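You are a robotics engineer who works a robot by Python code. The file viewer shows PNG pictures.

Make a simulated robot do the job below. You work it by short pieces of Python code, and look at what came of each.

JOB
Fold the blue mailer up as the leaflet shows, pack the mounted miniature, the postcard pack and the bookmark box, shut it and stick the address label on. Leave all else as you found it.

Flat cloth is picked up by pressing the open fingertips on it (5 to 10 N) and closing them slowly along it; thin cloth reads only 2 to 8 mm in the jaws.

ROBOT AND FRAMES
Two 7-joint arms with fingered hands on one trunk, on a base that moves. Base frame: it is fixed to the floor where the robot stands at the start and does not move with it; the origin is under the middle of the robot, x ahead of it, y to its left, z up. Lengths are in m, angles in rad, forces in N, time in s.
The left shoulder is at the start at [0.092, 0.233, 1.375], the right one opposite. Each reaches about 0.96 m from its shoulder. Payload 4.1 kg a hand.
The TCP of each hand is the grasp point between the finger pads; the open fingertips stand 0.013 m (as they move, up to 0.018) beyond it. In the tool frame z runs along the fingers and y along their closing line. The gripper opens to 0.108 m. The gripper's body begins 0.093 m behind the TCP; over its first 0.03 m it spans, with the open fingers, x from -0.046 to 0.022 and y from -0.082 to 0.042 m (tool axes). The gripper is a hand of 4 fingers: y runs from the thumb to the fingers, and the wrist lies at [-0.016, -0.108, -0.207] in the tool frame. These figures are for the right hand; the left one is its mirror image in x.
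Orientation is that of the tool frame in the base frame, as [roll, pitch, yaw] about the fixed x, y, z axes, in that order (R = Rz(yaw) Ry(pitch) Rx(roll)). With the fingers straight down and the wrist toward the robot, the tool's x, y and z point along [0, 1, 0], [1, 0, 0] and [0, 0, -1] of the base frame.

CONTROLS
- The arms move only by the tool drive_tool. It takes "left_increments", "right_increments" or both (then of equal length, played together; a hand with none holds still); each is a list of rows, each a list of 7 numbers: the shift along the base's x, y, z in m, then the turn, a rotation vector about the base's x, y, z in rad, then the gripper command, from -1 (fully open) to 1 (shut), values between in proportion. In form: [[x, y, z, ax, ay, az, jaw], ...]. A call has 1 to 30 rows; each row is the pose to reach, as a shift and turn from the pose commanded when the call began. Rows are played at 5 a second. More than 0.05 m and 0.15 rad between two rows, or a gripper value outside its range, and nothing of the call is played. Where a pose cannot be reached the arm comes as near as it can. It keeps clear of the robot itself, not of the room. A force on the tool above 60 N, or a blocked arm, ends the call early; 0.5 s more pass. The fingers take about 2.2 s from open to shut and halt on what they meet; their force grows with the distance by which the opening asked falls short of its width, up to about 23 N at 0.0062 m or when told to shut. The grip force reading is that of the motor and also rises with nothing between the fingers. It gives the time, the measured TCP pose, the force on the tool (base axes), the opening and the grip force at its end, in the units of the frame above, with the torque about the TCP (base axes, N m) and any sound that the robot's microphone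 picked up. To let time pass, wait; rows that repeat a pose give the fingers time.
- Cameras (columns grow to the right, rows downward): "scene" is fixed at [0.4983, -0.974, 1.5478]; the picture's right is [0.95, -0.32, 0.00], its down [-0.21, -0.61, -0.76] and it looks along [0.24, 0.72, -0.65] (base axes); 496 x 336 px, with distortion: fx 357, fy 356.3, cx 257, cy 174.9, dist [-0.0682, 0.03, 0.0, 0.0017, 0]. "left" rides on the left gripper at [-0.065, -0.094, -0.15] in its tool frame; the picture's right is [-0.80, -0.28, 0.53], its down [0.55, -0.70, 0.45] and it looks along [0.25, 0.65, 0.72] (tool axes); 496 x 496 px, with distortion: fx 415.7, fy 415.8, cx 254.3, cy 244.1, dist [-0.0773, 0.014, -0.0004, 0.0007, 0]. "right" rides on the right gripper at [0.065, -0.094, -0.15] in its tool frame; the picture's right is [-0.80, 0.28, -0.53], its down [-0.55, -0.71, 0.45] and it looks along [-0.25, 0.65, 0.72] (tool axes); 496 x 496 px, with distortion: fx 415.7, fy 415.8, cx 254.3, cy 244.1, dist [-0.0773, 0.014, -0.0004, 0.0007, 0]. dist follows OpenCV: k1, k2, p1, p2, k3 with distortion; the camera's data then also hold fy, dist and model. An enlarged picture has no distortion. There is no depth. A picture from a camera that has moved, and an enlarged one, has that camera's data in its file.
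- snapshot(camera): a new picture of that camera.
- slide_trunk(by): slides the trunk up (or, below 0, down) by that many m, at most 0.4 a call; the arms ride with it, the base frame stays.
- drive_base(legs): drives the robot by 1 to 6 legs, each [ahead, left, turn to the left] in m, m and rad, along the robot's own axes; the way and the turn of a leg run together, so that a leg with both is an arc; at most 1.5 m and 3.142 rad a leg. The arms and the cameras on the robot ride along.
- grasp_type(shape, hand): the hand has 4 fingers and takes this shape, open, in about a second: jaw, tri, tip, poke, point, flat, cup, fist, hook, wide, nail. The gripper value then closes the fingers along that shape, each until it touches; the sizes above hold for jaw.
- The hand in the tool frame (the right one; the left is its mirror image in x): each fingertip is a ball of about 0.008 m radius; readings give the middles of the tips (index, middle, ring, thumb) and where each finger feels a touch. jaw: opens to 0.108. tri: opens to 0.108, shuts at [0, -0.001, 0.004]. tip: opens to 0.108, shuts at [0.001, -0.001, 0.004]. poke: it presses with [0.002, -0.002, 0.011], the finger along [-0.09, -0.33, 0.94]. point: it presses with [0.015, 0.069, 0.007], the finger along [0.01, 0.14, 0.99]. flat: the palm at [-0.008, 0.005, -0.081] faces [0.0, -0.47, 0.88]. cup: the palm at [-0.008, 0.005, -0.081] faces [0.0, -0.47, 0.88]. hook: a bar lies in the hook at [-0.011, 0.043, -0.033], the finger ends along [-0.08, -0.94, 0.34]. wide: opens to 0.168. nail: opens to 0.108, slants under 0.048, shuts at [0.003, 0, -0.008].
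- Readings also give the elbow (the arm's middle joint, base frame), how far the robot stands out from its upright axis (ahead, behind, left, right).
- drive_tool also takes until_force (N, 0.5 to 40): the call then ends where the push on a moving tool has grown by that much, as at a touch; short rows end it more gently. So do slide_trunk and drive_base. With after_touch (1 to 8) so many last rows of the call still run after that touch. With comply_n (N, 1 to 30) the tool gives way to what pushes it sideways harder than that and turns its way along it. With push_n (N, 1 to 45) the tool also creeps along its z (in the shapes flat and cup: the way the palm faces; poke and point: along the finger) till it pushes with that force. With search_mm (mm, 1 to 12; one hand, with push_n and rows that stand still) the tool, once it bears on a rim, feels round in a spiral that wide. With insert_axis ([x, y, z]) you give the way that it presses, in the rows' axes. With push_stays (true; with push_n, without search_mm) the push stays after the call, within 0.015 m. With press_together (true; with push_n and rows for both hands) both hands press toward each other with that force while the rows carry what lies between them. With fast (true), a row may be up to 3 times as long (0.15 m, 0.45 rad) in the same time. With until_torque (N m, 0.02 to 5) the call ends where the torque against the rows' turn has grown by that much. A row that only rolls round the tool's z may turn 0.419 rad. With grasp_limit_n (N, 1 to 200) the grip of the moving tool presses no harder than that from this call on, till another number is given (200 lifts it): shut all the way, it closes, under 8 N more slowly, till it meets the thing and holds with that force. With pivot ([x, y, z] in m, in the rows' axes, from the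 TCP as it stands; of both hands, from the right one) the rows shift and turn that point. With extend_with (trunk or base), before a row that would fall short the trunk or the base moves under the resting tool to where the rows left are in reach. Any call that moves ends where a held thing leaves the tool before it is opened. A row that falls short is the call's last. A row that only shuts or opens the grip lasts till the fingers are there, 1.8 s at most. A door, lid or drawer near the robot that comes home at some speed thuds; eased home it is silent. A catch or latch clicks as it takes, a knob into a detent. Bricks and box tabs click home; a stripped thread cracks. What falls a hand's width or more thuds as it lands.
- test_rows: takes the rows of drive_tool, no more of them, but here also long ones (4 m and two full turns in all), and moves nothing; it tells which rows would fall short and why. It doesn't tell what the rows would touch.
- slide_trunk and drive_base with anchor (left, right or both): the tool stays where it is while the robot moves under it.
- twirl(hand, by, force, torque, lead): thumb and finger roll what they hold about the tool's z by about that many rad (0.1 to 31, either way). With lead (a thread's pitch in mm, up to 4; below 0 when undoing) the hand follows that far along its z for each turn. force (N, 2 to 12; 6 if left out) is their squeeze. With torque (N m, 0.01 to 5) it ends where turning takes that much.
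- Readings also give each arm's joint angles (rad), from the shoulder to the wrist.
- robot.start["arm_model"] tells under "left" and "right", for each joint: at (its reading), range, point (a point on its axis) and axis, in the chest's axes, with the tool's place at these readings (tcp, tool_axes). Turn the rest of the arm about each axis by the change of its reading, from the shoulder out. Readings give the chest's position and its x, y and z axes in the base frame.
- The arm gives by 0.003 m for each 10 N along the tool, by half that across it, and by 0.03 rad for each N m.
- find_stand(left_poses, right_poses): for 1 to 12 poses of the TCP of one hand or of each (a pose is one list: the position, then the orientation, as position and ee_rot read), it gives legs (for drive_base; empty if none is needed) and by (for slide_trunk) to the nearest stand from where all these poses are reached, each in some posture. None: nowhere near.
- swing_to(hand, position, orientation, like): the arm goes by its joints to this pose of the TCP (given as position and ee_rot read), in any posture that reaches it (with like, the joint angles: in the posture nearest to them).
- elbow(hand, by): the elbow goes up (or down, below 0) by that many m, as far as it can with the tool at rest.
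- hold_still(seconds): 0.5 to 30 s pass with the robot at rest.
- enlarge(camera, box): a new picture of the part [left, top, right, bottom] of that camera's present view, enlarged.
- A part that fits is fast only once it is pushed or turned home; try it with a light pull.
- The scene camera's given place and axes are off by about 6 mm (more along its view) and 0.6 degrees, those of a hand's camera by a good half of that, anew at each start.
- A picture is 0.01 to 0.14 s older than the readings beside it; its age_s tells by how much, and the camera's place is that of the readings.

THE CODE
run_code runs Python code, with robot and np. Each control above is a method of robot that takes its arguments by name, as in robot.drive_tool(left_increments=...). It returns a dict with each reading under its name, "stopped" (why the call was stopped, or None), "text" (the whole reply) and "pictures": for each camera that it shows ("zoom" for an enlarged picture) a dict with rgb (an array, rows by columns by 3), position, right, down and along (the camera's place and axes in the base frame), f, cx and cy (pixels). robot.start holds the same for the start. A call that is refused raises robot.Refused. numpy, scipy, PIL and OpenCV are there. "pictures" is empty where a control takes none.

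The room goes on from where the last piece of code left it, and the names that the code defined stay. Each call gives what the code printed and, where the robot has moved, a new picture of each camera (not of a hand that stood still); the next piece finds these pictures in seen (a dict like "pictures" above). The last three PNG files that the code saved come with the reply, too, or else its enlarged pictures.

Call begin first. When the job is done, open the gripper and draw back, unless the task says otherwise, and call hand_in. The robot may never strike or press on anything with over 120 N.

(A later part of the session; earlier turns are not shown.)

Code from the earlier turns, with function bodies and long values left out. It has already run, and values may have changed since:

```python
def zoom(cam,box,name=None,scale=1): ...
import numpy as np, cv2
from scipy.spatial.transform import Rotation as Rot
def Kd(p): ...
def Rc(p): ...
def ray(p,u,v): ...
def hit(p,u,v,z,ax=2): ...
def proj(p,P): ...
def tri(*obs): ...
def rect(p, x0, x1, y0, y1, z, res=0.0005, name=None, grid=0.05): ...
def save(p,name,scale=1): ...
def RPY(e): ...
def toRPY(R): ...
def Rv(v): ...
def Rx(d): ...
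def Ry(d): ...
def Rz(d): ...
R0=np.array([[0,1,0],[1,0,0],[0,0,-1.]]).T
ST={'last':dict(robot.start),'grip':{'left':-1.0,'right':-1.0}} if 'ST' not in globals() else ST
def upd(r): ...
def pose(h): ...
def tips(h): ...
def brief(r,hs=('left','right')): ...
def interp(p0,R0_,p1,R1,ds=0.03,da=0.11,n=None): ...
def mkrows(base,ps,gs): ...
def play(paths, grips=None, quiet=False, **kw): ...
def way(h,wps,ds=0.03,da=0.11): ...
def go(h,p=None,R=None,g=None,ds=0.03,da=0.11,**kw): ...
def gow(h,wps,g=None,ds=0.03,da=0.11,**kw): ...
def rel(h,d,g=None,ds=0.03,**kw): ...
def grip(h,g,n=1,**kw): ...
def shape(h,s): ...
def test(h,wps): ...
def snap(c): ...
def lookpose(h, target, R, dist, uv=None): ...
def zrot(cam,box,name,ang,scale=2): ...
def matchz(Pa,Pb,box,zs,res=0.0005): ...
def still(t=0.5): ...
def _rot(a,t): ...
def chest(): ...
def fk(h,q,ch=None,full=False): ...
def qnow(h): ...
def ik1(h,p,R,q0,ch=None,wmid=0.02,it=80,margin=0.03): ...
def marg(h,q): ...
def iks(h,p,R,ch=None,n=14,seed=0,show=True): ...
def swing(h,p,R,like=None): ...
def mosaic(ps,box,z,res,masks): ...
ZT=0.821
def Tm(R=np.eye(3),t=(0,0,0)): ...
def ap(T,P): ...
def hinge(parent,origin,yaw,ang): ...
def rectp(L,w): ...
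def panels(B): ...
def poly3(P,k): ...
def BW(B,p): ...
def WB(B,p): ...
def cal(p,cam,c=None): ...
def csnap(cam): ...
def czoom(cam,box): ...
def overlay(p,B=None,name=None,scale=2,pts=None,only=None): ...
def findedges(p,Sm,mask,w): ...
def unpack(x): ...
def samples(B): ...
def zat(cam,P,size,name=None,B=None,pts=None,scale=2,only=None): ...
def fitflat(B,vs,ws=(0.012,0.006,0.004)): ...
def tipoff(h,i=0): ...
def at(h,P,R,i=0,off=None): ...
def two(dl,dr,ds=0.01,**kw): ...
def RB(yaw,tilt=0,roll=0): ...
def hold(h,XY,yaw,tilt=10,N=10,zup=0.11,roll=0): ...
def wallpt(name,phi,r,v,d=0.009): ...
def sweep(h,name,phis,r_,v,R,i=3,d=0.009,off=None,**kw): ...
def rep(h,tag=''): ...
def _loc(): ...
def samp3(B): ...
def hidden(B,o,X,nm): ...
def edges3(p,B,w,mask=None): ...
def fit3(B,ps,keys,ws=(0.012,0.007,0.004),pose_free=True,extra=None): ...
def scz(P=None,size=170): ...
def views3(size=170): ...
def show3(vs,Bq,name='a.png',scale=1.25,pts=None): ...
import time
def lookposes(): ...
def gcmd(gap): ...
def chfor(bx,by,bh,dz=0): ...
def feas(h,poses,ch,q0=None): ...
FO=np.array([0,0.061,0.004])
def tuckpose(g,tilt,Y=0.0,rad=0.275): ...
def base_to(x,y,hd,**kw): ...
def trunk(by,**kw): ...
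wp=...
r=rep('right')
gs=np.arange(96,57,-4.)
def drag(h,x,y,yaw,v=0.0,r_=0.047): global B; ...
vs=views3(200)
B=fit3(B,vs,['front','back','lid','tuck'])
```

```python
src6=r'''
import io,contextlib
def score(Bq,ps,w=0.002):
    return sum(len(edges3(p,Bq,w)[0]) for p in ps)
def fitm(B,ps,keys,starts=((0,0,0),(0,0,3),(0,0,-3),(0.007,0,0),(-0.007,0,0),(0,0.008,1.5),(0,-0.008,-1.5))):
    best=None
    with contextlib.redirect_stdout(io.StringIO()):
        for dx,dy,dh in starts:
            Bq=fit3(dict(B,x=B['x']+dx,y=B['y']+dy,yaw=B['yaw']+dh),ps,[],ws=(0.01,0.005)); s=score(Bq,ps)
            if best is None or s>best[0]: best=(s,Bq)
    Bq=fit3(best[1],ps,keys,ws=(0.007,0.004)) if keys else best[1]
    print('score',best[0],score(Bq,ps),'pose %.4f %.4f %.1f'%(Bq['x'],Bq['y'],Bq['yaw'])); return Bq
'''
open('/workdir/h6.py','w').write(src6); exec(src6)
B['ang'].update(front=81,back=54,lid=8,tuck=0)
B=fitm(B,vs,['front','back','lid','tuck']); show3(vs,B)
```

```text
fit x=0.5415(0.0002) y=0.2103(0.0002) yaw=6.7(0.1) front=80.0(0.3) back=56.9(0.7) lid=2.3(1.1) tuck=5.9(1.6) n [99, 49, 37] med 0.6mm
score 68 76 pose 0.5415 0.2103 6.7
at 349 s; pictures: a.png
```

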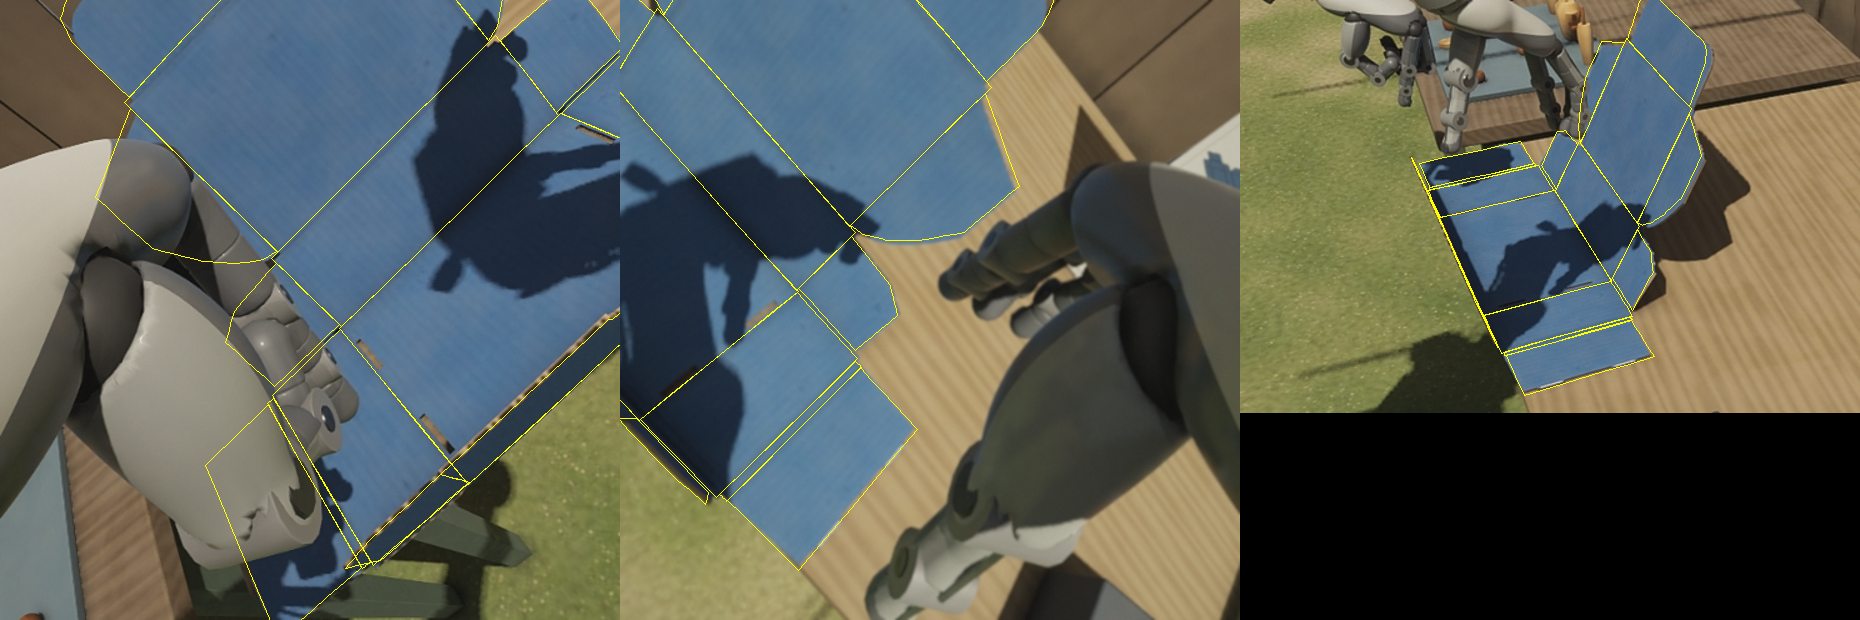

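```python
hold('left',(0.025,0.214),-55,25,15,zup=0.13)
gow('right',[(BW(B,[0.0,-0.15,0.36]),RB(10,-10)),at('right',BW(B,[0.25,0.03,0.31]),RB(0,-5),off=FO),at('right',BW(B,[0.262,0.05,0.235]),RB(0,-5),off=FO),tuckpose(55,-10,0.06,0.285)],ds=0.03,quiet=True)
gs=np.arange(58,119,4.)
play({'right':[tuckpose(g,np.interp(g,[55,75,100],[-10,-22,-35]),np.interp(g,[55,70],[0.06,0.072]),np.interp(g,[55,70],[0.285,0.274])) for g in gs]},quiet=True)
r=rep('right'); print(r['left_mean force'],qnow('right'))
B['ang'].update(back=106,lid=20,tuck=3)
vs=views3(200); B=fitm(B,vs,['back','lid','tuck']); show3(vs,B)
```

```text
hold left [0.026  0.2127 0.007 ] [-0.79, -1.29, 11.36]
 right F [ 0.2829 -0.164   0.37  ] touch [None, [-0.0101, 0.0616, 0.0115], None, None]
[-0.71, -1.46, 15.12] [ 1.574  0.824 -1.618  1.981  1.557 -1.227  1.529]
fit x=0.5437(0.0003) y=0.2107(0.0010) yaw=6.1(0.1) back=111.0(0.6) lid=11.5(1.0) tuck=6.5(1.1) n [18, 39, 31] med 0.5mm
score 33 36 pose 0.5437 0.2107 6.1
at 368 s; pictures: scene, right, left, a.png
```

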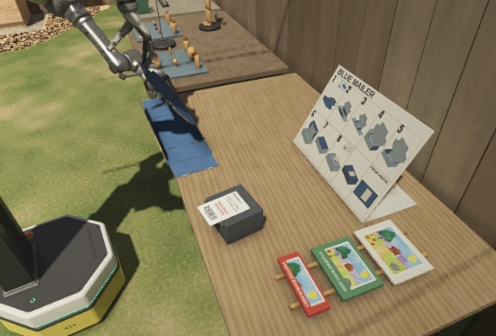

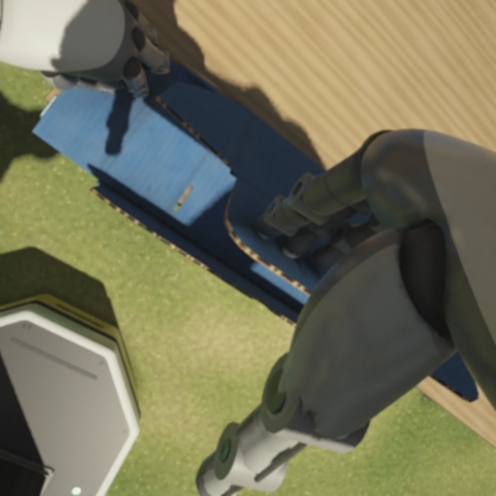

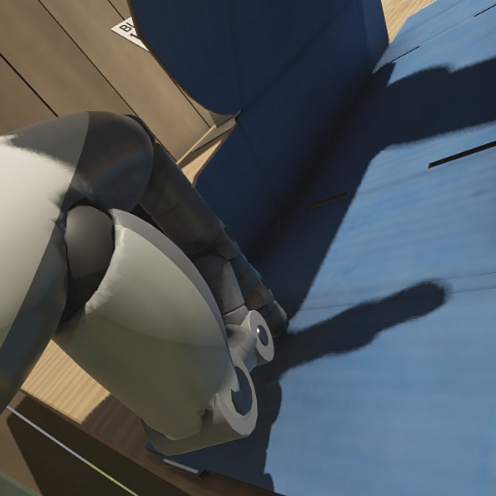

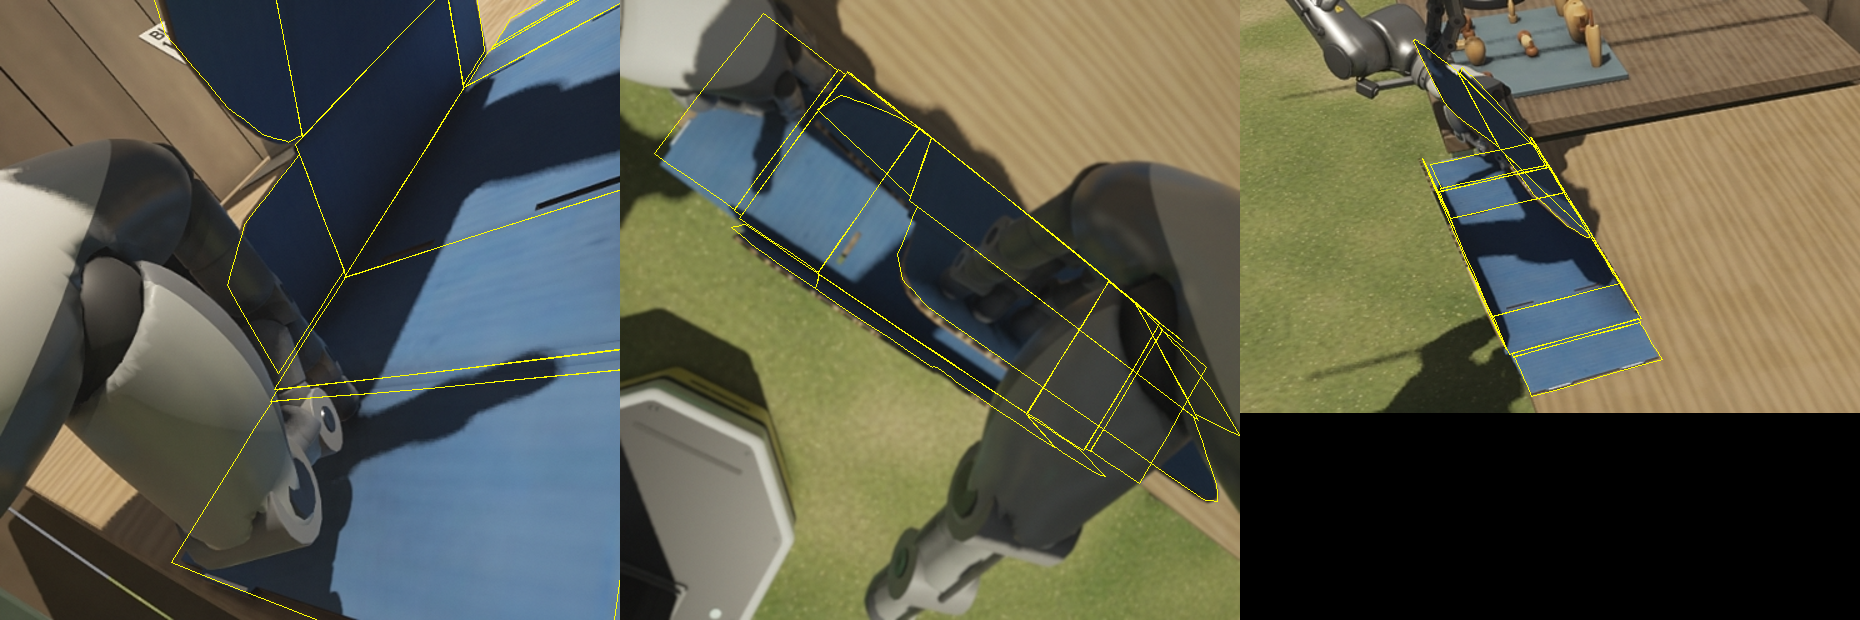

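```python
play({'right':[tuckpose(g,-35,0.072,0.274) for g in (122,126,130,133,135)]},quiet=True)
r=still(2.0); print(r['right_mean force'],r.get('right_touch'),qnow('right'))
play({'right':[tuckpose(g,-35,0.072,0.276) for g in np.arange(131,82,-4.)]},quiet=True)
rep('right')
rel('right',[0,0,0.06],quiet=True)
B['ang'].update(back=90,lid=8,tuck=0)
vs=views3(200); B=fitm(B,vs,['back','lid','tuck']); show3(vs,B)
```

```text
[0.41, 0.15, 0.27] [None, [-0.0137, 0.0647, 0.0126], None, None] [ 1.496  0.826 -1.672  2.15   1.382 -1.197  1.735]
 right F [ 0.1597 -0.1982 -0.06  ] touch None
fit x=0.5431(0.0003) y=0.2163(0.0005) yaw=6.4(0.1) back=87.6(0.8) lid=12.1(1.9) tuck=0.0(25.0) n [9, 26, 50] med 0.6mm
score 27 19 pose 0.5431 0.2163 6.4
at 377 s; pictures: scene, right, a.png
```

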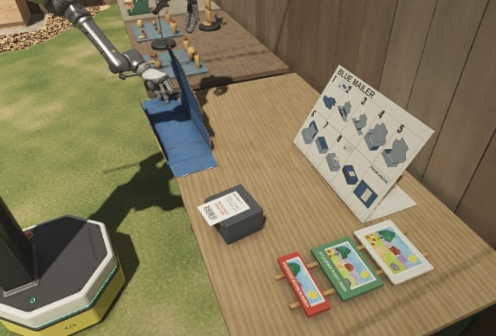

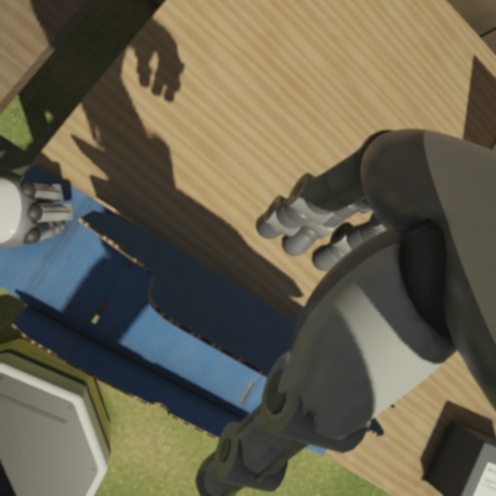

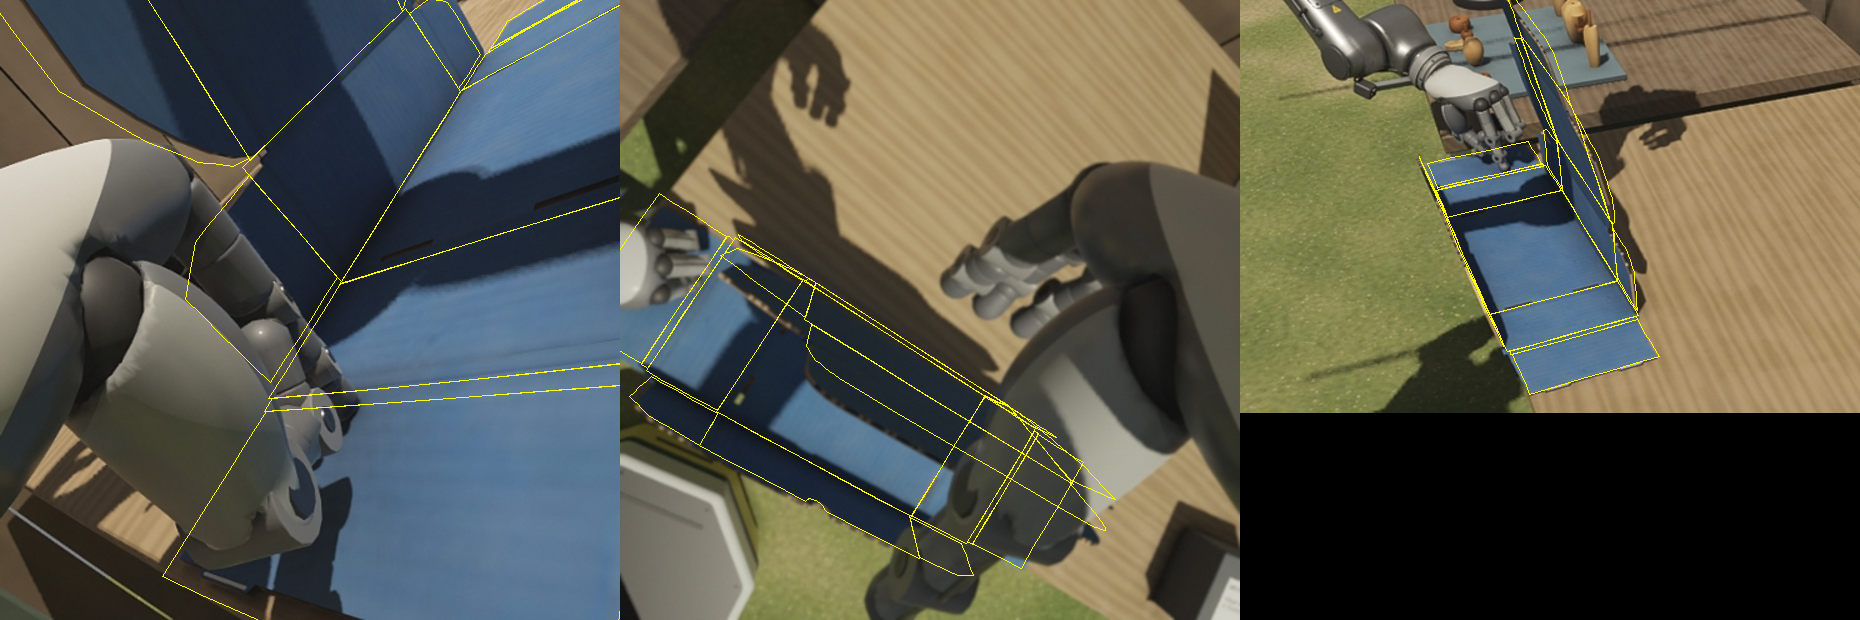

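```python
src7=r'''
def _chain(pts,r0,r1=None,step=0.008):
    r1=r0 if r1 is None else r1; pts=np.array(pts,float); out=[]
    L=np.r_[0,np.cumsum(np.linalg.norm(np.diff(pts,axis=0),axis=1))]
    for s in np.linspace(0,L[-1],int(L[-1]/step)+2):
        out.append([np.interp(s,L,pts[:,i]) for i in range(3)]+[r0+(r1-r0)*s/L[-1]])
    return out
def handmodel(shape,gap=0.108):
    body=[[-0.016,-0.108,-0.207,0.055],[-0.016,-0.08,-0.168,0.044],[0.065,-0.094,-0.155,0.024],[0.04,-0.09,-0.17,0.02]]
    for x in (-0.032,0.004): body+=_chain([(x,-0.058,-0.14),(x,-0.02,-0.118),(x,0.022,-0.096)],0.022,0.018,0.015)
    curl=lambda x,dz:_chain([(x,0.03,-0.087+dz),(x,0.033,-0.04+dz),(x,0.003,-0.028+dz),(x,-0.004,-0.05+dz)],0.0095)
    g=gap/2+0.008
    if shape=='poke':
        idx=_chain([(0.008,0.03,-0.087),(0.006,0.026,-0.043),(0.004,0.008,-0.02),(0.002,0,0.003)],0.0095,0.008)
        oth=curl(-0.01,0)+curl(-0.029,-0.006); th=_chain([(0,-0.05,-0.105),(0.002,-0.044,-0.058),(0.004,-0.022,-0.032),(0.006,-0.003,-0.044)],0.016,0.008)
    elif shape=='nail':
        idx=_chain([(0.008,0.03,-0.087),(0.004,0.055,-0.045),(0.002,g+0.02,-0.019),(0.001,g,-0.0075)],0.0095,0.008)
        oth=curl(-0.01,0)+curl(-0.029,-0.006); th=_chain([(0,-0.05,-0.105),(0,-0.055,-0.055),(0,-g-0.022,-0.02),(0,-g,-0.009)],0.016,0.008)
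    else:
        f=lambda x,dz:_chain([(x,0.03,-0.087+dz),(x,0.03+0.35*g,-0.044+dz),(x,0.012+0.8*g,-0.02+dz),(x,g,0.004+dz)],0.0095,0.008)
        idx=f(0.009 if shape=='jaw' else 0.001,0); oth=(f(-0.01,0)+f(-0.028,-0.004)) if shape=='jaw' else curl(-0.01,0)+curl(-0.029,-0.006)
        th=_chain([(0,-0.05,-0.105),(-0.003,-0.04-0.25*g,-0.055),(-0.004,-0.015-0.75*g,-0.022),(-0.004,-g,0.002)],0.016,0.008)
    tag=['body']*len(body)+['idx']*(len(idx)-3)+['itip']*3+['oth']*len(oth)+['th']*(len(th)-3)+['ttip']*3
    return np.array(body+idx+oth+th),np.array(tag)
def polydist(T,pl,X):
    L=(X-T[:3,3])@T[:3,:3]; Q=np.array(pl,float); A=Q; Bq=np.roll(Q,-1,0); E=Bq-A
    D=L[:,None,:2]-A[None]; t=np.clip((D*E).sum(-1)/(E*E).sum(-1),0,1); d=np.linalg.norm(D-t[...,None]*E,axis=-1).min(1)
    y=L[:,1,None]; x=L[:,0,None]
    with np.errstate(all='ignore'): ins=(((A[:,1]>y)!=(Bq[:,1]>y))&(x<E[:,0]*(y-A[:,1])/E[:,1]+A[:,0])).sum(1)%2==1
    return np.hypot(np.where(ins,0,d),L[:,2])
def spheres(h,p,R,shape,gap=0.108):
    M,tag=handmodel(shape,gap); X=M[:,:3]*([1,1,1] if h=='right' else [-1,1,1])
    return p+X@R.T,M[:,3],tag
def clear(h,p,R,shape,Bq,skip=(),gap=0.108,table=True):
    X,r,tag=spheres(h,p,R,shape,gap); best=(1,'','')
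    for k,(T,pl) in panels(Bq).items():
        d=polydist(T,pl,X)-r-0.001
        for a,b in skip:
            if b==k or b=='*': d[tag==a]=1
        i=d.argmin()
        if d[i]<best[0]: best=(round(float(d[i]),4),str(tag[i]),k)
    if table:
        d=np.hypot(np.maximum(X[:,2]-ZT,0),np.maximum(0.495-0.047*X[:,1]-X[:,0],0))-r
        for a,b in skip:
            if b in('table','*'): d[tag==a]=1
        i=d.argmin()
        if d[i]<best[0]: best=(round(float(d[i]),4),str(tag[i]),'table')
    return best
def withang(B,**k): return dict(B,ang=dict(B['ang'],**k))
def hh(pl,sl,pr,sr,gl=0.108,gr=0.108):
    X,r,_=spheres('left',*pl,sl,gl); Y,s,_=spheres('right',*pr,sr,gr)
    return round(float((np.linalg.norm(X[:,None]-Y[None],axis=-1)-r[:,None]-s[None]).min()),4)
'''
open('/workdir/h7.py','w').write(src7); exec(src7)
rel('left',[0,0.03,0.10],quiet=True)
rel('right',[0,-0.25,0.0],quiet=True)
def looks():
    return {'left':way('left',[(BW(B,[-0.11,0.17,0.20]),RB(-20,-8))]),'right':way('right',[(BW(B,[-0.10,-0.20,0.22]),RB(22,-10))])}
play(looks(),quiet=True); shape('right','poke'); still()
B['ang'].update(back=92,lid=11,tuck=2); B['y']=0.211
vs=views3(200); B=fitm(B,vs,['front','back','lid','tuck']); show3(vs,B)
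```

```text
right poke [[0.0017, 0.0041, 0.0049], [-0.01, -0.0032, -0.0488], [-0.0275, -0.0082, -0.0537], [0.0057, -0.0013, -0.0427]] None
fit x=0.5415(0.0002) y=0.2097(0.0002) yaw=6.8(0.1) front=79.4(0.2) back=94.8(0.3) lid=4.8(0.5) tuck=1.6(2.3) n [84, 63, 55] med 0.4mm
score 78 88 pose 0.5415 0.2097 6.8
at 387 s; pictures: scene, right, left, a.png
```

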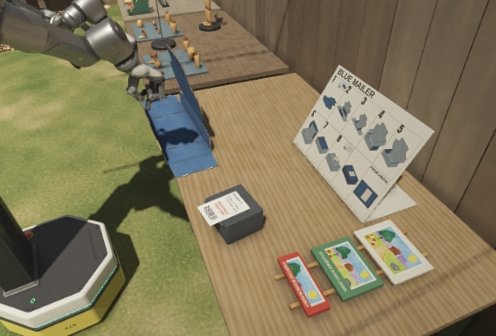

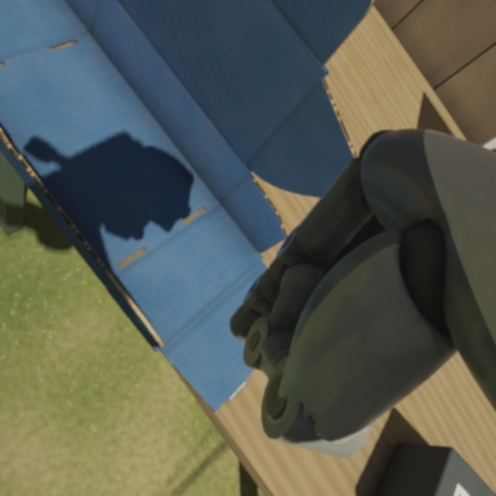

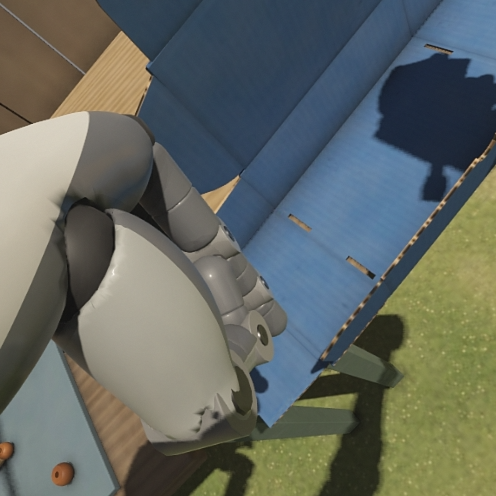

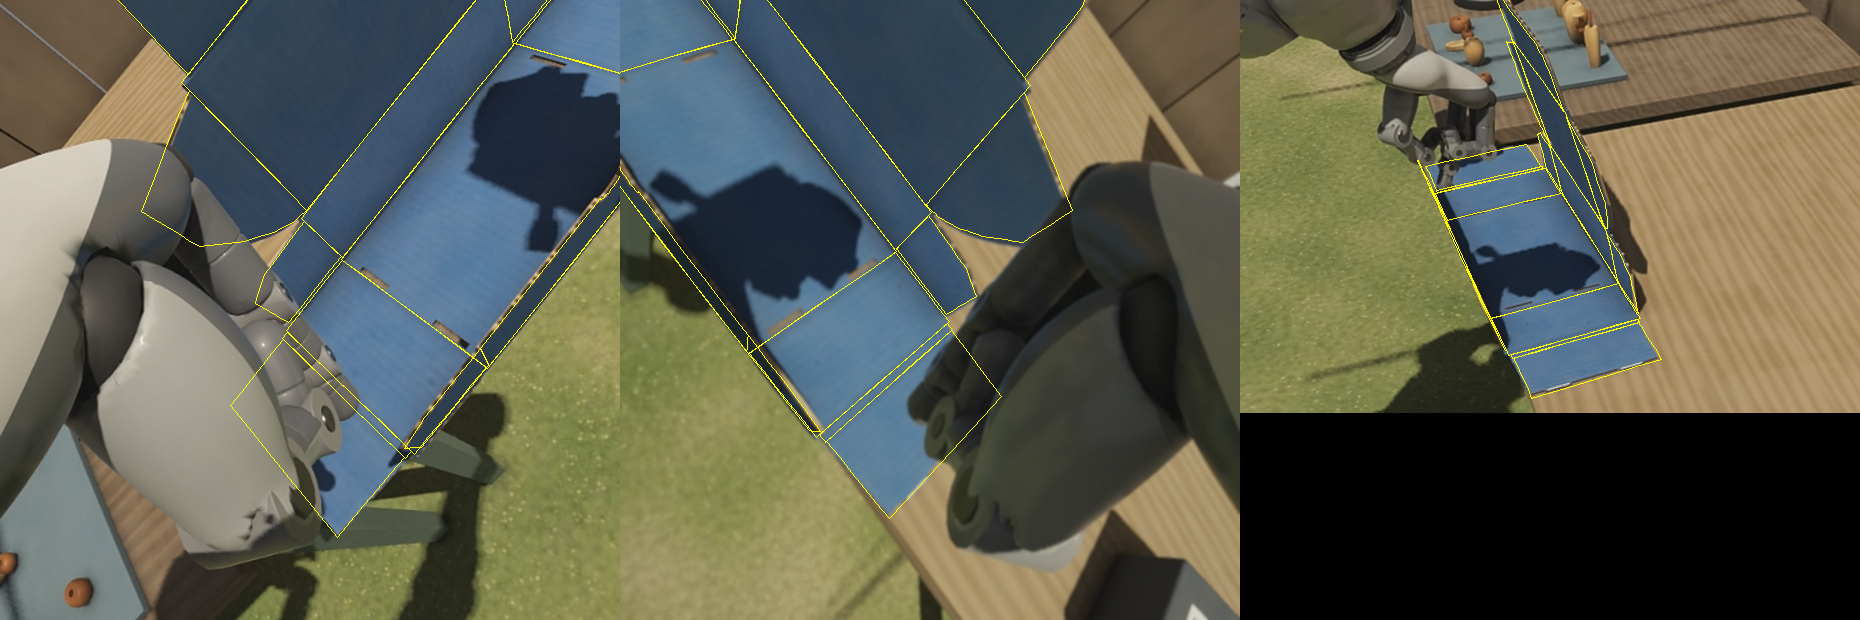

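```python
PO={'right':np.array([0.0025,0.001,0.003]),'left':np.array([-0.0025,0.001,0.003])}
SG={'right':1,'left':-1}
def RH(h,yaw,tilt,roll=0):
    # yaw >0 = inward; roll >0 = index side down (about the horizontal heading)
    s=SG[h]; return Rz(B['yaw']+s*yaw)@Rx(-s*roll)@Ry(-tilt)@R0
def pk(h,P,yaw,tilt,roll=0): return at(h,P,RH(h,yaw,tilt,roll),off=PO[h])
out=[]
for X in (0.0,0.01,0.02):
  for yw in (30,45,60,75,90):
    for tl in (0,10,20,30):
        p,R=pk('right',BW(B,[X,0.0,0.011]),yw,tl)
        c=min(clear('right',p,R,'poke',withang(B,front=f),skip=[('itip','*')]) for f in (80,105,128))
        out.append((c,X,yw,tl))
out.sort(reverse=True)
for o in out[:8]: print(o,feas('right',[pk('right',BW(B,[o[1],0.0,0.011]),o[2],o[3])],chest(),qnow('right')))
def earpt(name,phi,r_=0.058,hgt=0.03,d=0.009):
    T=panels(withang(B,**{name:phi}))[name][0]; v=hgt*np.sign(T[2,1]); return ap(T,[r_,v,-d-0.001])
def search(h,pts_Bq,skip,yaws,tilts,rolls=(0,),n=4):
    out=[]
    for yw in yaws:
        for tl in tilts:
            for ro in rolls:
                out.append((min(clear(h,*pk(h,P,yw,tl,ro),'poke',Bq,skip=skip) for P,Bq in pts_Bq),yw,tl,ro))
    out.sort(reverse=True)
    for o in out[:n]: print('  ',o,feas(h,[pk(h,P,*o[1:]) for P,_ in pts_Bq],chest(),qnow(h)))
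B2=withang(B,front=88,back=92)
for nm in ('efL','ebL'):
  for fs in ((0,20),(45,65),(90,128)):
    print(nm,fs); search('left',[(earpt(nm,f,0.062,0.035),withang(B2,**{nm:f})) for f in fs],[('itip',nm)],range(0,121,15),(0,15,30,45),n=3)
```

```text
((0.0081, 'body', 'lid'), 0.01, 75, 20) ['0.93/j3']
((0.0068, 'th', 'front'), 0.0, 75, 10) ['0.70/j3']
((0.0049, 'body', 'lid'), 0.02, 60, 20) ['1.10/j3']
((0.0035, 'th', 'front'), 0.01, 60, 10) ['0.83/j3']
((0.0034, 'body', 'lid'), 0.01, 75, 10) ['0.72/j3']
((0.0032, 'body', 'lid'), 0.02, 75, 30) ['0.78/j4']
((0.0027, 'th', 'front'), 0.0, 75, 20) ['0.93/j3']
((0.0027, 'body', 'efR'), 0.01, 75, 30) ['0.84/j4']
efL (0, 20)
   ((0.0154, 'idx', 'efL'), 15, 45, 0) ['0.83/j2', '0.84/j2']
   ((0.0148, 'oth', 'efL'), 30, 45, 0) ['0.56/j2', '0.57/j2']
   ((0.0145, 'idx', 'efL'), 0, 45, 0) ['0.72/j2', '0.71/j2']
efL (45, 65)
   ((0.0134, 'idx', 'efL'), 75, 45, 0) ['0.96/j2', '0.88/j2']
   ((0.0132, 'idx', 'efL'), 60, 45, 0) ['1.00/j2', '0.95/j2']
   ((0.0122, 'idx', 'efL'), 45, 45, 0) ['0.81/j2', '0.78/j2']
efL (90, 128)
   ((0.0066, 'idx', 'efL'), 105, 45, 0) ['--', '--']
   ((0.0049, 'idx', 'efL'), 90, 45, 0) ['0.28/j4', '0.36/j4']
   ((0.0027, 'idx', 'efL'), 75, 45, 0) ['0.86/j2', '0.78/j2']
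ebL (0, 20)
   ((0.0037, 'idx', 'ebL'), 120, 45, 0) ['--', '--']
   ((0.0011, 'idx', 'ebL'), 120, 30, 0) ['--', '--']
   ((0.001, 'idx', 'ebL'), 105, 45, 0) ['--', '--']
ebL (45, 65)
   ((0.0084, 'idx', 'ebL'), 105, 45, 0) ['--', '--']
   ((0.0064, 'idx', 'ebL'), 90, 45, 0) ['--', '--']
   ((0.004, 'idx', 'ebL'), 75, 45, 0) ['--', '0.30/j3']
ebL (90, 128)
   ((0.0091, 'idx', 'ebL'), 60, 45, 0) ['0.81/j2', '0.72/j2']
   ((0.0044, 'oth', 'ebL'), 75, 45, 0) ['0.43/j4', '0.32/j4']
   ((0.0038, 'body', 'efL'), 45, 45, 0) ['0.68/j2', '0.60/j2']
at 387 s; pictures: none, as the robot has not moved
```

```python
def chk(h,path,shape,Bq=None,skip=(),gap=0.108):
    c=min(clear(h,p,R,shape,Bq or B,skip=skip,gap=gap) for p,R in path); return c
def hold2(h,XY,yaw,tilt,N=14,via=(),roll=0):
    wps=[pk(h,BW(B,v),yaw,tilt,roll) for v in via]+[pk(h,BW(B,[XY[0],XY[1],0.02]),yaw,tilt,roll)]
    c=chk(h,way(h,wps,ds=0.01),'poke',skip=[('itip','floor')]); print('approach clearance',c)
    if c[0]<-0.001: raise RuntimeError('blocked')
    gow(h,wps,quiet=True)
    play({h:way(h,[(pose(h)[0]+[0,0,-0.018],None)],ds=0.003)},until_force=3,quiet=True)
    for k in range(5):
        f=still(0.5)[h+'_mean force'][2]
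        if f>N-2.5: break
        rel(h,[0,0,-min(0.003,(N-f)/2500)],quiet=True)
    print('hold',h,WB(B,tips(h)[0]),ST['last'][h+'_mean force'])
hold2('right',(0.008,0.0),75,20,14,via=[(-0.02,-0.14,0.14),(-0.005,-0.06,0.06)])
def fpath(fs,Y=0.055): return [pk('left',wallpt('front',f,0.06,-Y),10,40) for f in fs]
pa=fpath(np.r_[np.arange(70,126,5),128])
print(min(clear('left',*p,'poke',withang(B,front=max(f,80)),skip=[('itip','front')]) for p,f in zip(pa,np.r_[np.arange(70,126,5),128])),min(hh(p,'poke',pose('right'),'poke') for p in pa))
```

```text
approach clearance (0.0085, 'body', 'lid')
hold right [ 0.0069 -0.0016  0.0092] [-1.42, -3.36, 13.43]
(0.0077, 'idx', 'front') 0.0566
at 396 s; pictures: scene, right
```

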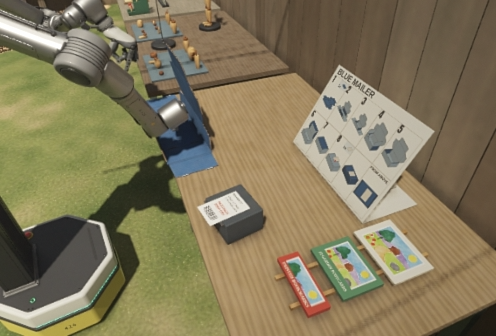

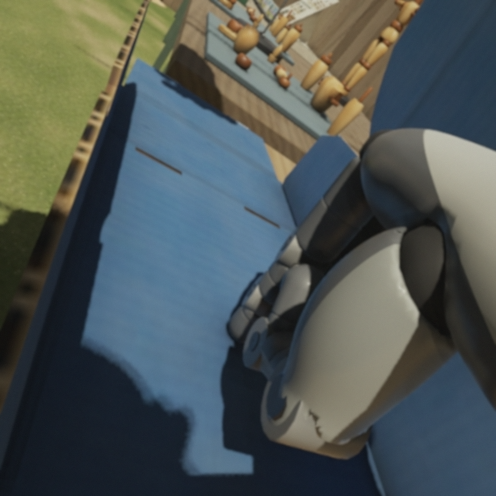

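```python
gow('left',[pk('left',BW(B,[-0.14,0.06,0.14]),10,40),pk('left',BW(B,[-0.13,0.055,0.06]),10,40)],quiet=True)
play({'left':pa},quiet=True); r=still(3.0); print(r['left_mean force'],r['right_mean force'],r.get('left_touch'),r.get('right_touch'))
play({'left':pa[::-1][1:]},quiet=True)
gow('left',[pk('left',BW(B,[-0.14,0.06,0.10]),10,30),(BW(B,[-0.11,0.17,0.18]),RB(-20,-8))],quiet=True); still()
B['ang'].update(front=89)
vs=views3(200); B=fitm(B,[vs[0],vs[2]],['front','back','lid']); show3(vs,B)
```

```text
[-2.27, -0.47, 1.66] [0.05, -0.14, 11.69] [[-0.0078, -0.0086, 0.0073], None, None, None] [[0.0048, 0.0046, 0.0117], None, None, None]
fit x=0.5423(0.0002) y=0.2086(0.0003) yaw=6.5(0.1) front=92.0(0.3) back=93.7(0.3) lid=6.1(0.5) n [85, 44] med 0.4mm
score 49 68 pose 0.5423 0.2086 6.5
at 411 s; pictures: scene, left, a.png
```

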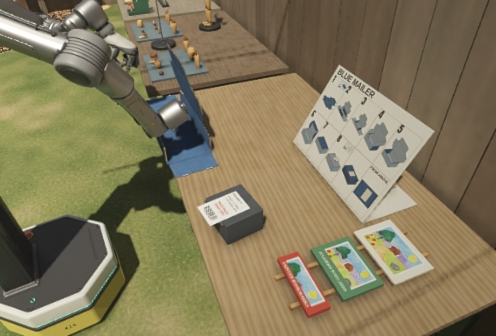

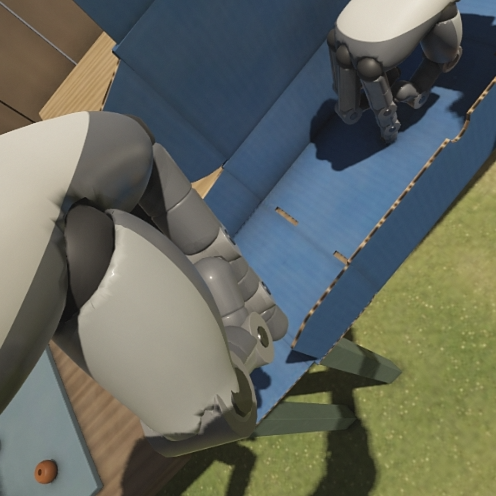

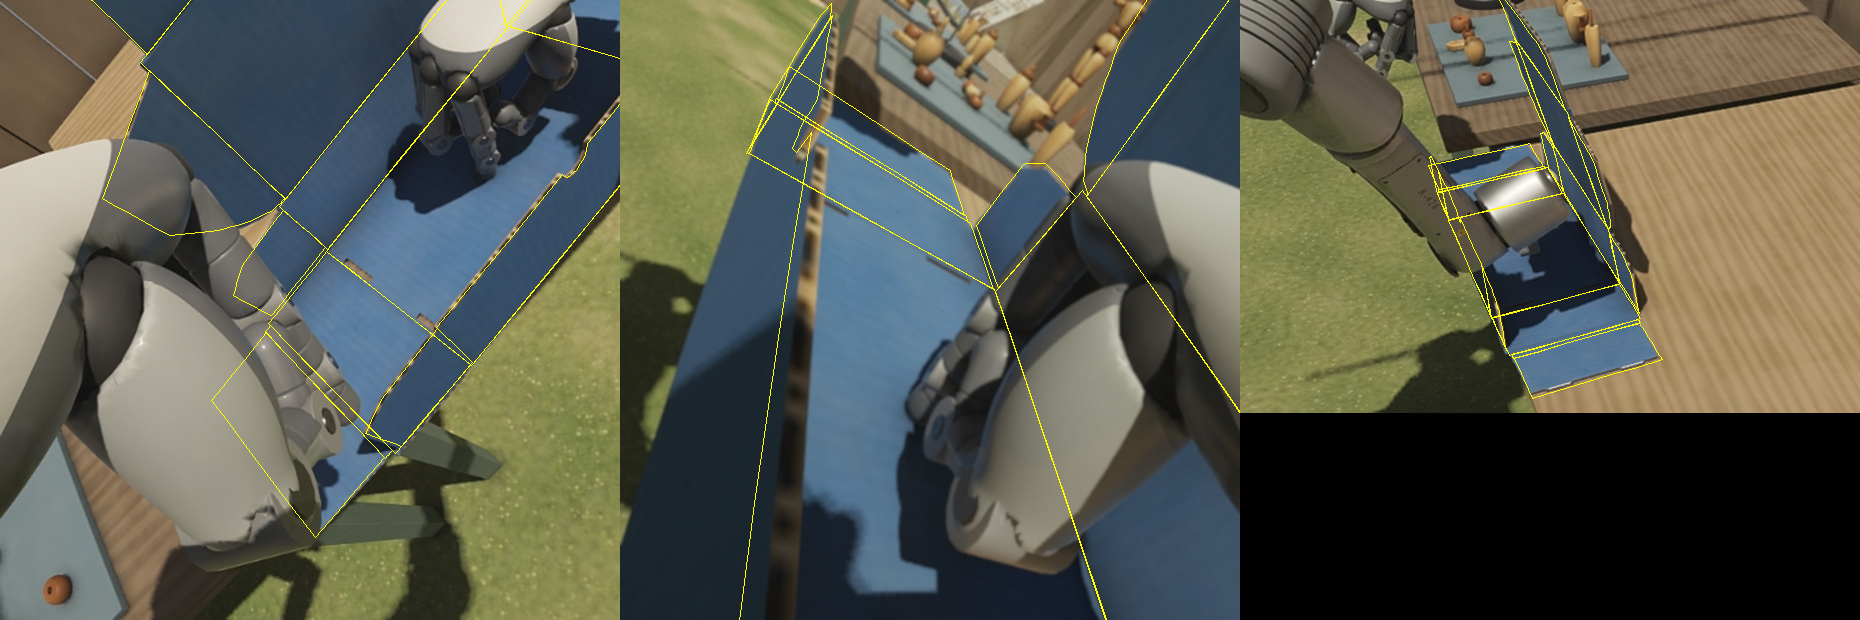

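```python
def earpath(h,nm,fs,yaws,tilts,rolls=None,r_=0.06,hgt=0.036):
    rolls=[0]*len(fs) if rolls is None else rolls
    pa=[pk(h,earpt(nm,f,r_,hgt),y,t,ro) for f,y,t,ro in zip(fs,yaws,tilts,rolls)]
    o='left' if h=='right' else 'right'
    cs=[clear(h,*p,'poke',withang(B,**{nm:max(f,B['ang'].get(nm,0))}),skip=[('itip',nm)]) for p,f in zip(pa,fs)]
    print(nm,'clear',min(cs),'at',fs[int(np.argmin([c[0] for c in cs]))],'hands',min((hh(p,'poke',pose(o),'poke') if h=='left' else hh(pose(o),'poke',p,'poke')) for p in pa),feas(h,pa[::4]+pa[-1:],chest(),qnow(h)))
    return pa
fs=np.r_[np.arange(-12,127,6.),130]
pa=earpath('left','efL',fs,np.interp(fs,[0,130],[20,85]),[43]*len(fs))
gow('left',[pk('left',BW(B,[-0.13,0.18,0.11]),20,43),pa[0]],quiet=True)
play({'left':pa},quiet=True); r=still(2.0); print(r['left_mean force'],r['right_mean force'],r.get('left_touch'))
vs=views3(200); fit3(withang(B,efL=128),[vs[1]],['efL'],pose_free=False); show3(vs,withang(B,efL=128),'b.png')
play({'left':[p for p,f in zip(pa,fs) if f>=70][::-1]},quiet=True)
B['ang']['efL']=95
vs=views3(200); B=fit3(B,vs,['efL','front'],pose_free=False); show3(vs,B)
```

```text
efL clear (0.0062, 'idx', 'efL') at 130.0 hands 0.0708 ['0.37/j2', '0.50/j2', '0.68/j2', '0.77/j2', '0.77/j2', '0.67/j4', '0.42/j4', '0.42/j4']
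[0.26, 0.64, -0.1] [-0.93, -2.66, 10.85] [[-0.0047, 0.0048, 0.012], None, None, None]
fit efL=132.9(2.4) n [67] med 2.4mm
fit efL=83.2(1.9) front=86.5(0.6) n [36, 54, 35] med 0.7mm
at 426 s; pictures: scene, left, b.png, a.png
```

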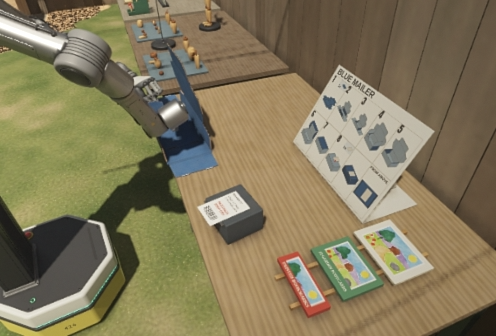

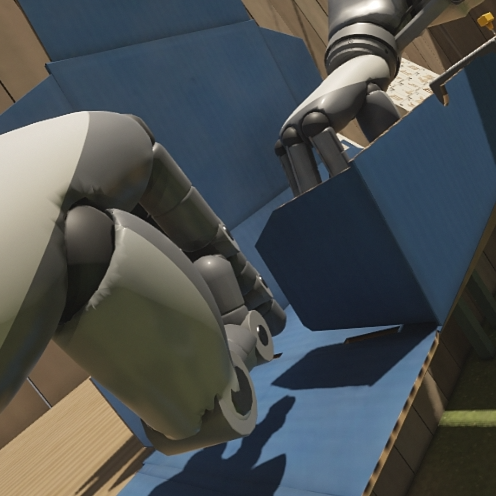

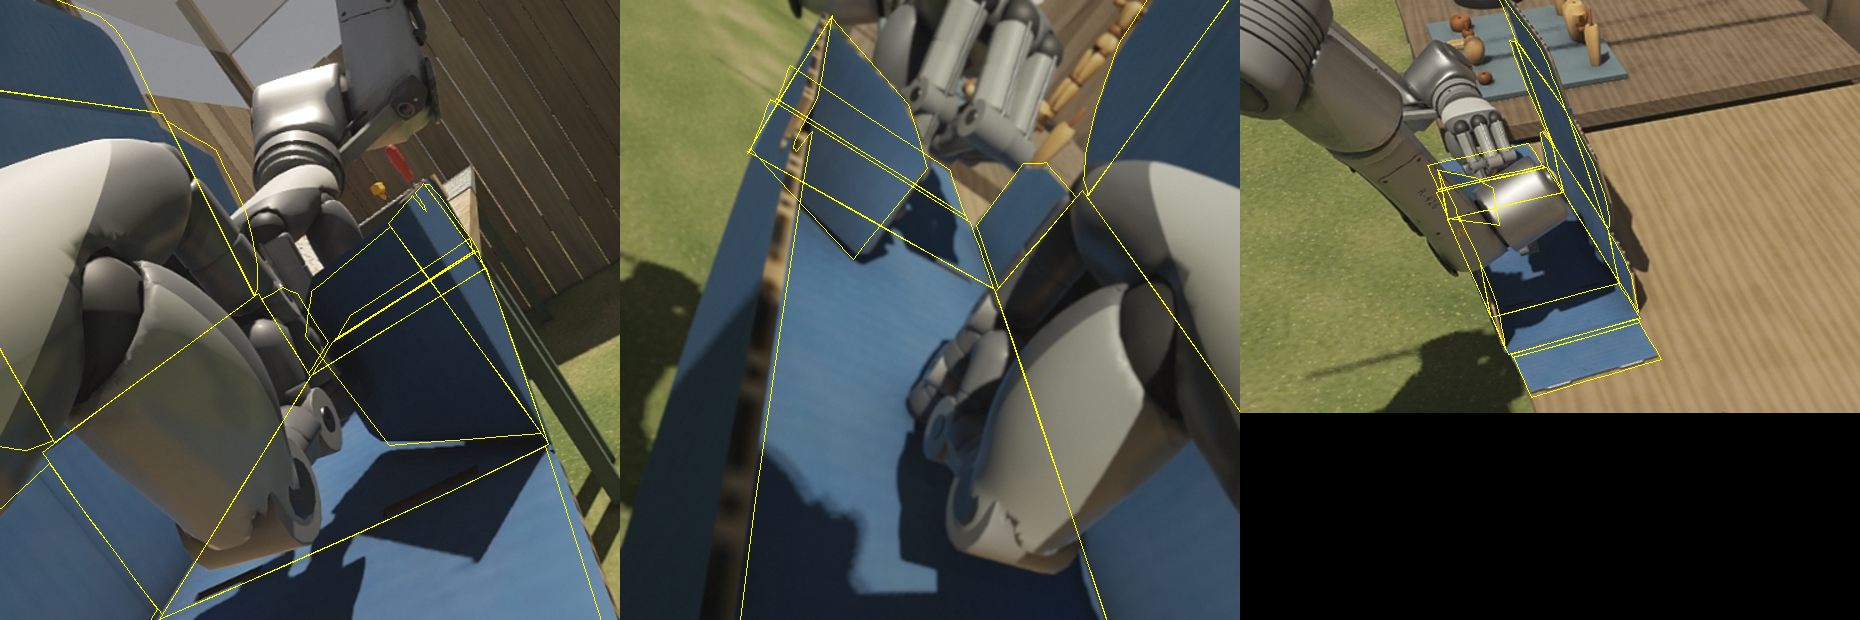

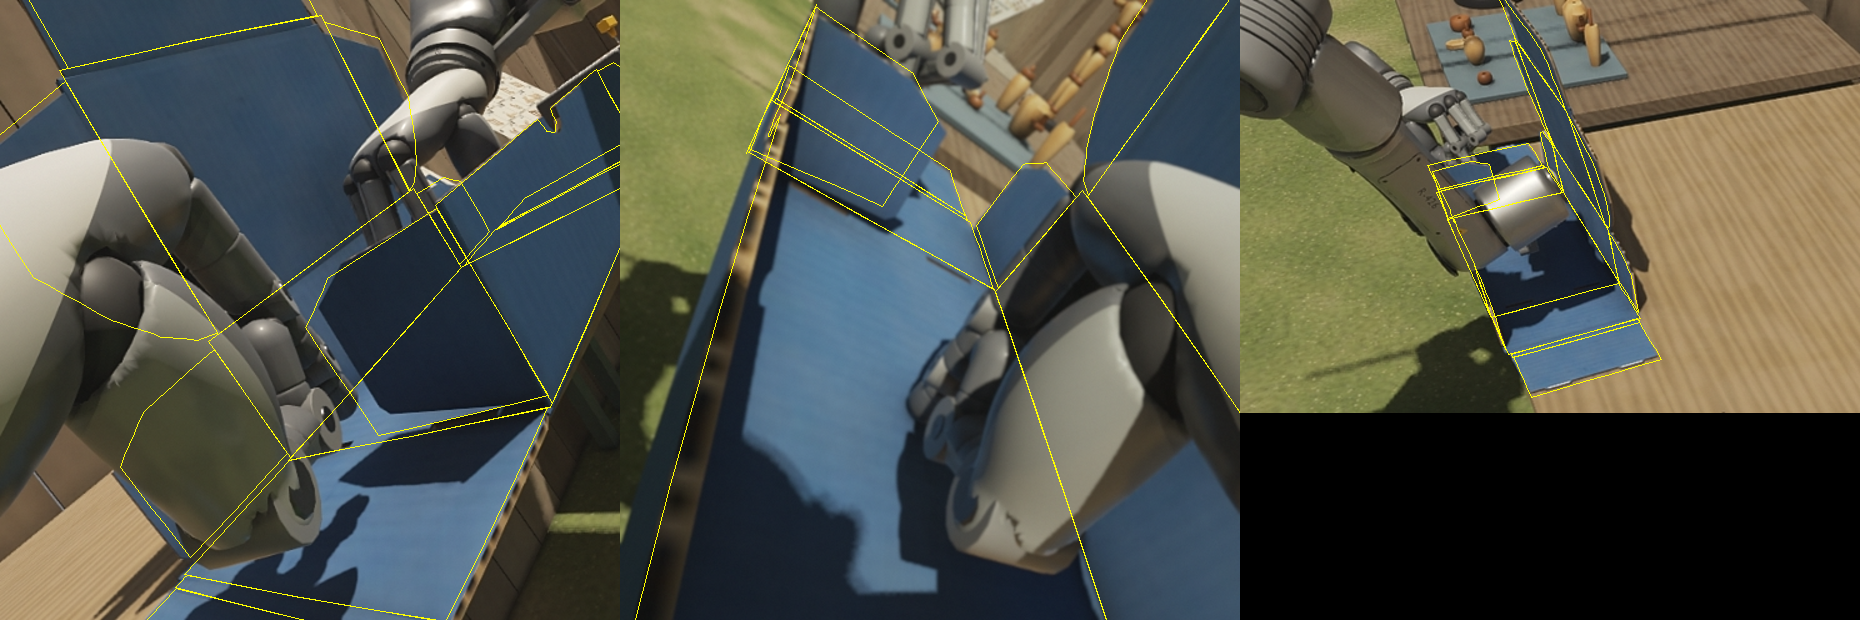

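```python
B['ang'].update(efL=95,front=88)
t0=time.time()
def cands(h,P_Bqs,skip,yaws,tilts,rolls,shape='poke',off=None,gap=0.108):
    out=[]
    for yw in yaws:
        for tl in tilts:
            for ro in rolls:
                R=RH(h,yw,tl,ro); c=(1,)
                for P,Bq in P_Bqs:
                    c=min(c,clear(h,*at(h,P,R,off=PO[h] if off is None else off),shape,Bq,skip=skip,gap=gap))
                    if c[0]<0: break
                out.append((c,yw,tl,ro))
    out.sort(reverse=True); return out
pts=[(earpt('ebL',f,0.064,0.038),withang(B,ebL=max(f,0))) for f in (-8,25,55,80)]
o=cands('left',pts,[('itip','ebL')],range(-15,106,15),range(-45,46,15),range(-60,31,15))
for c in o[:12]: print(c,feas('left',[pk('left',P,*c[1:]) for P,_ in pts[::3]],chest(),qnow('left')))
print(time.time()-t0)
```

```text
((0.0158, 'idx', 'ebL'), 75, 45, -45) ['--', '--']
((0.0148, 'oth', 'sideL'), 30, 0, -60) ['--', '--']
((0.0145, 'oth', 'sideL'), 45, 15, -60) ['--', '--']
((0.0145, 'oth', 'sideL'), 30, 15, -60) ['--', '--']
((0.014, 'idx', 'ebL'), 60, 30, -45) ['--', '--']
((0.0138, 'oth', 'sideL'), 15, -15, -60) ['--', '--']
((0.0135, 'th', 'ebL'), 15, 0, -60) ['--', '0.79/j4']
((0.0135, 'idx', 'ebL'), 60, 45, -45) ['--', '0.17/j3']
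((0.0134, 'th', 'ebL'), -15, -30, -30) ['0.33/j4', '0.78/j2']
((0.0134, 'idx', 'ebL'), 90, 45, -45) ['--', '--']
((0.0133, 'th', 'ebL'), 0, -15, -60) ['--', '0.73/j3']
((0.0133, 'idx', 'ebL'), 45, 30, -45) ['--', '0.81/j2']
3.6055362224578857
at 426 s; pictures: none, as the robot has not moved
```

```python
from scipy.spatial.transform import Slerp
def earpath2(h,nm,fs,keyf,keyR,r_=0.062,hgt=0.038):
    S_=Slerp(keyf,Rot.from_matrix(np.array(keyR))); Rs=S_(np.clip(fs,keyf[0],keyf[-1])).as_matrix()
    pa=[at(h,earpt(nm,f,r_,hgt),R,off=PO[h]) for f,R in zip(fs,Rs)]
    o='left' if h=='right' else 'right'
    cs=[clear(h,*p,'poke',withang(B,**{nm:max(f,B['ang'].get(nm,0))}),skip=[('itip',nm)]) for p,f in zip(pa,fs)]
    da=max(np.linalg.norm(Rot.from_matrix(a[1]@b[1].T).as_rotvec()) for a,b in zip(pa[1:],pa[:-1]))
    print(nm,'clear',min(cs),'at',fs[int(np.argmin([c[0] for c in cs]))],'hands',min((hh(p,'poke',pose(o),'poke') if h=='left' else hh(pose(o),'poke',p,'poke')) for p in pa),'step %.2f'%da,feas(h,pa[::5]+pa[-1:],chest(),qnow(h)))
    return pa
fs=np.r_[np.arange(-12,129,4.),130]
pa=earpath2('left','ebL',fs,[0,30,85,130],[RH('left',-10,-25,-35),RH('left',-10,-25,-35),RH('left',40,25,-30),RH('left',55,42,-5)])
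R=pa[0][1]
app=way('left',[pk('left',BW(B,[-0.01,0.19,0.06]),58,43),at('left',BW(B,[0.0,0.24,0.10]),RH('left',20,10,-20),off=PO['left']),at('left',BW(B,[0.10,0.235,0.06]),R,off=PO['left']),pa[0]],ds=0.02)
print(chk('left',app,'poke')); test('left',app[::2][-30:]);
```

```text
ebL clear (-0.0009, 'th', 'efL') at 130.0 hands 0.0606 step 0.06 ['0.34/j4', '0.69/j2', '0.75/j2', '0.82/j2', '0.84/j2', '0.80/j2', '0.70/j2', '0.58/j2', '0.57/j2']
(0.0126, 'th', 'ebL')
every row is in reach
left fingertips at the last pose, as now bent (base frame): [[0.62, 0.396, 0.862], [0.626, 0.438, 0.896], [0.621, 0.457, 0.896], [0.629, 0.421, 0.901]]
at 426 s; pictures: scene
```

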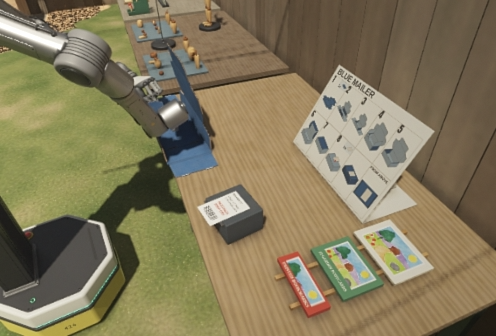

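```python
pa=earpath2('left','ebL',fs,[0,30,85,130],[RH('left',-10,-25,-35),RH('left',-10,-25,-35),RH('left',45,25,-30),RH('left',72,42,-3)])
play({'left':app},quiet=True)
play({'left':pa[:20]},quiet=True)
vs=views3(200); show3(vs,withang(B,ebL=fs[19]),'b.png'); print(ST['last'].get('left_touch'))
```

```text
ebL clear (0.0018, 'oth', 'ebL') at 130.0 hands 0.0606 step 0.06 ['0.34/j4', '0.69/j2', '0.75/j2', '0.81/j2', '0.81/j2', '0.71/j2', '0.59/j2', '0.49/j2', '0.48/j2']
[[-0.0066, 0.0024, 0.0099], None, None, None]
at 436 s; pictures: scene, left, b.png
```

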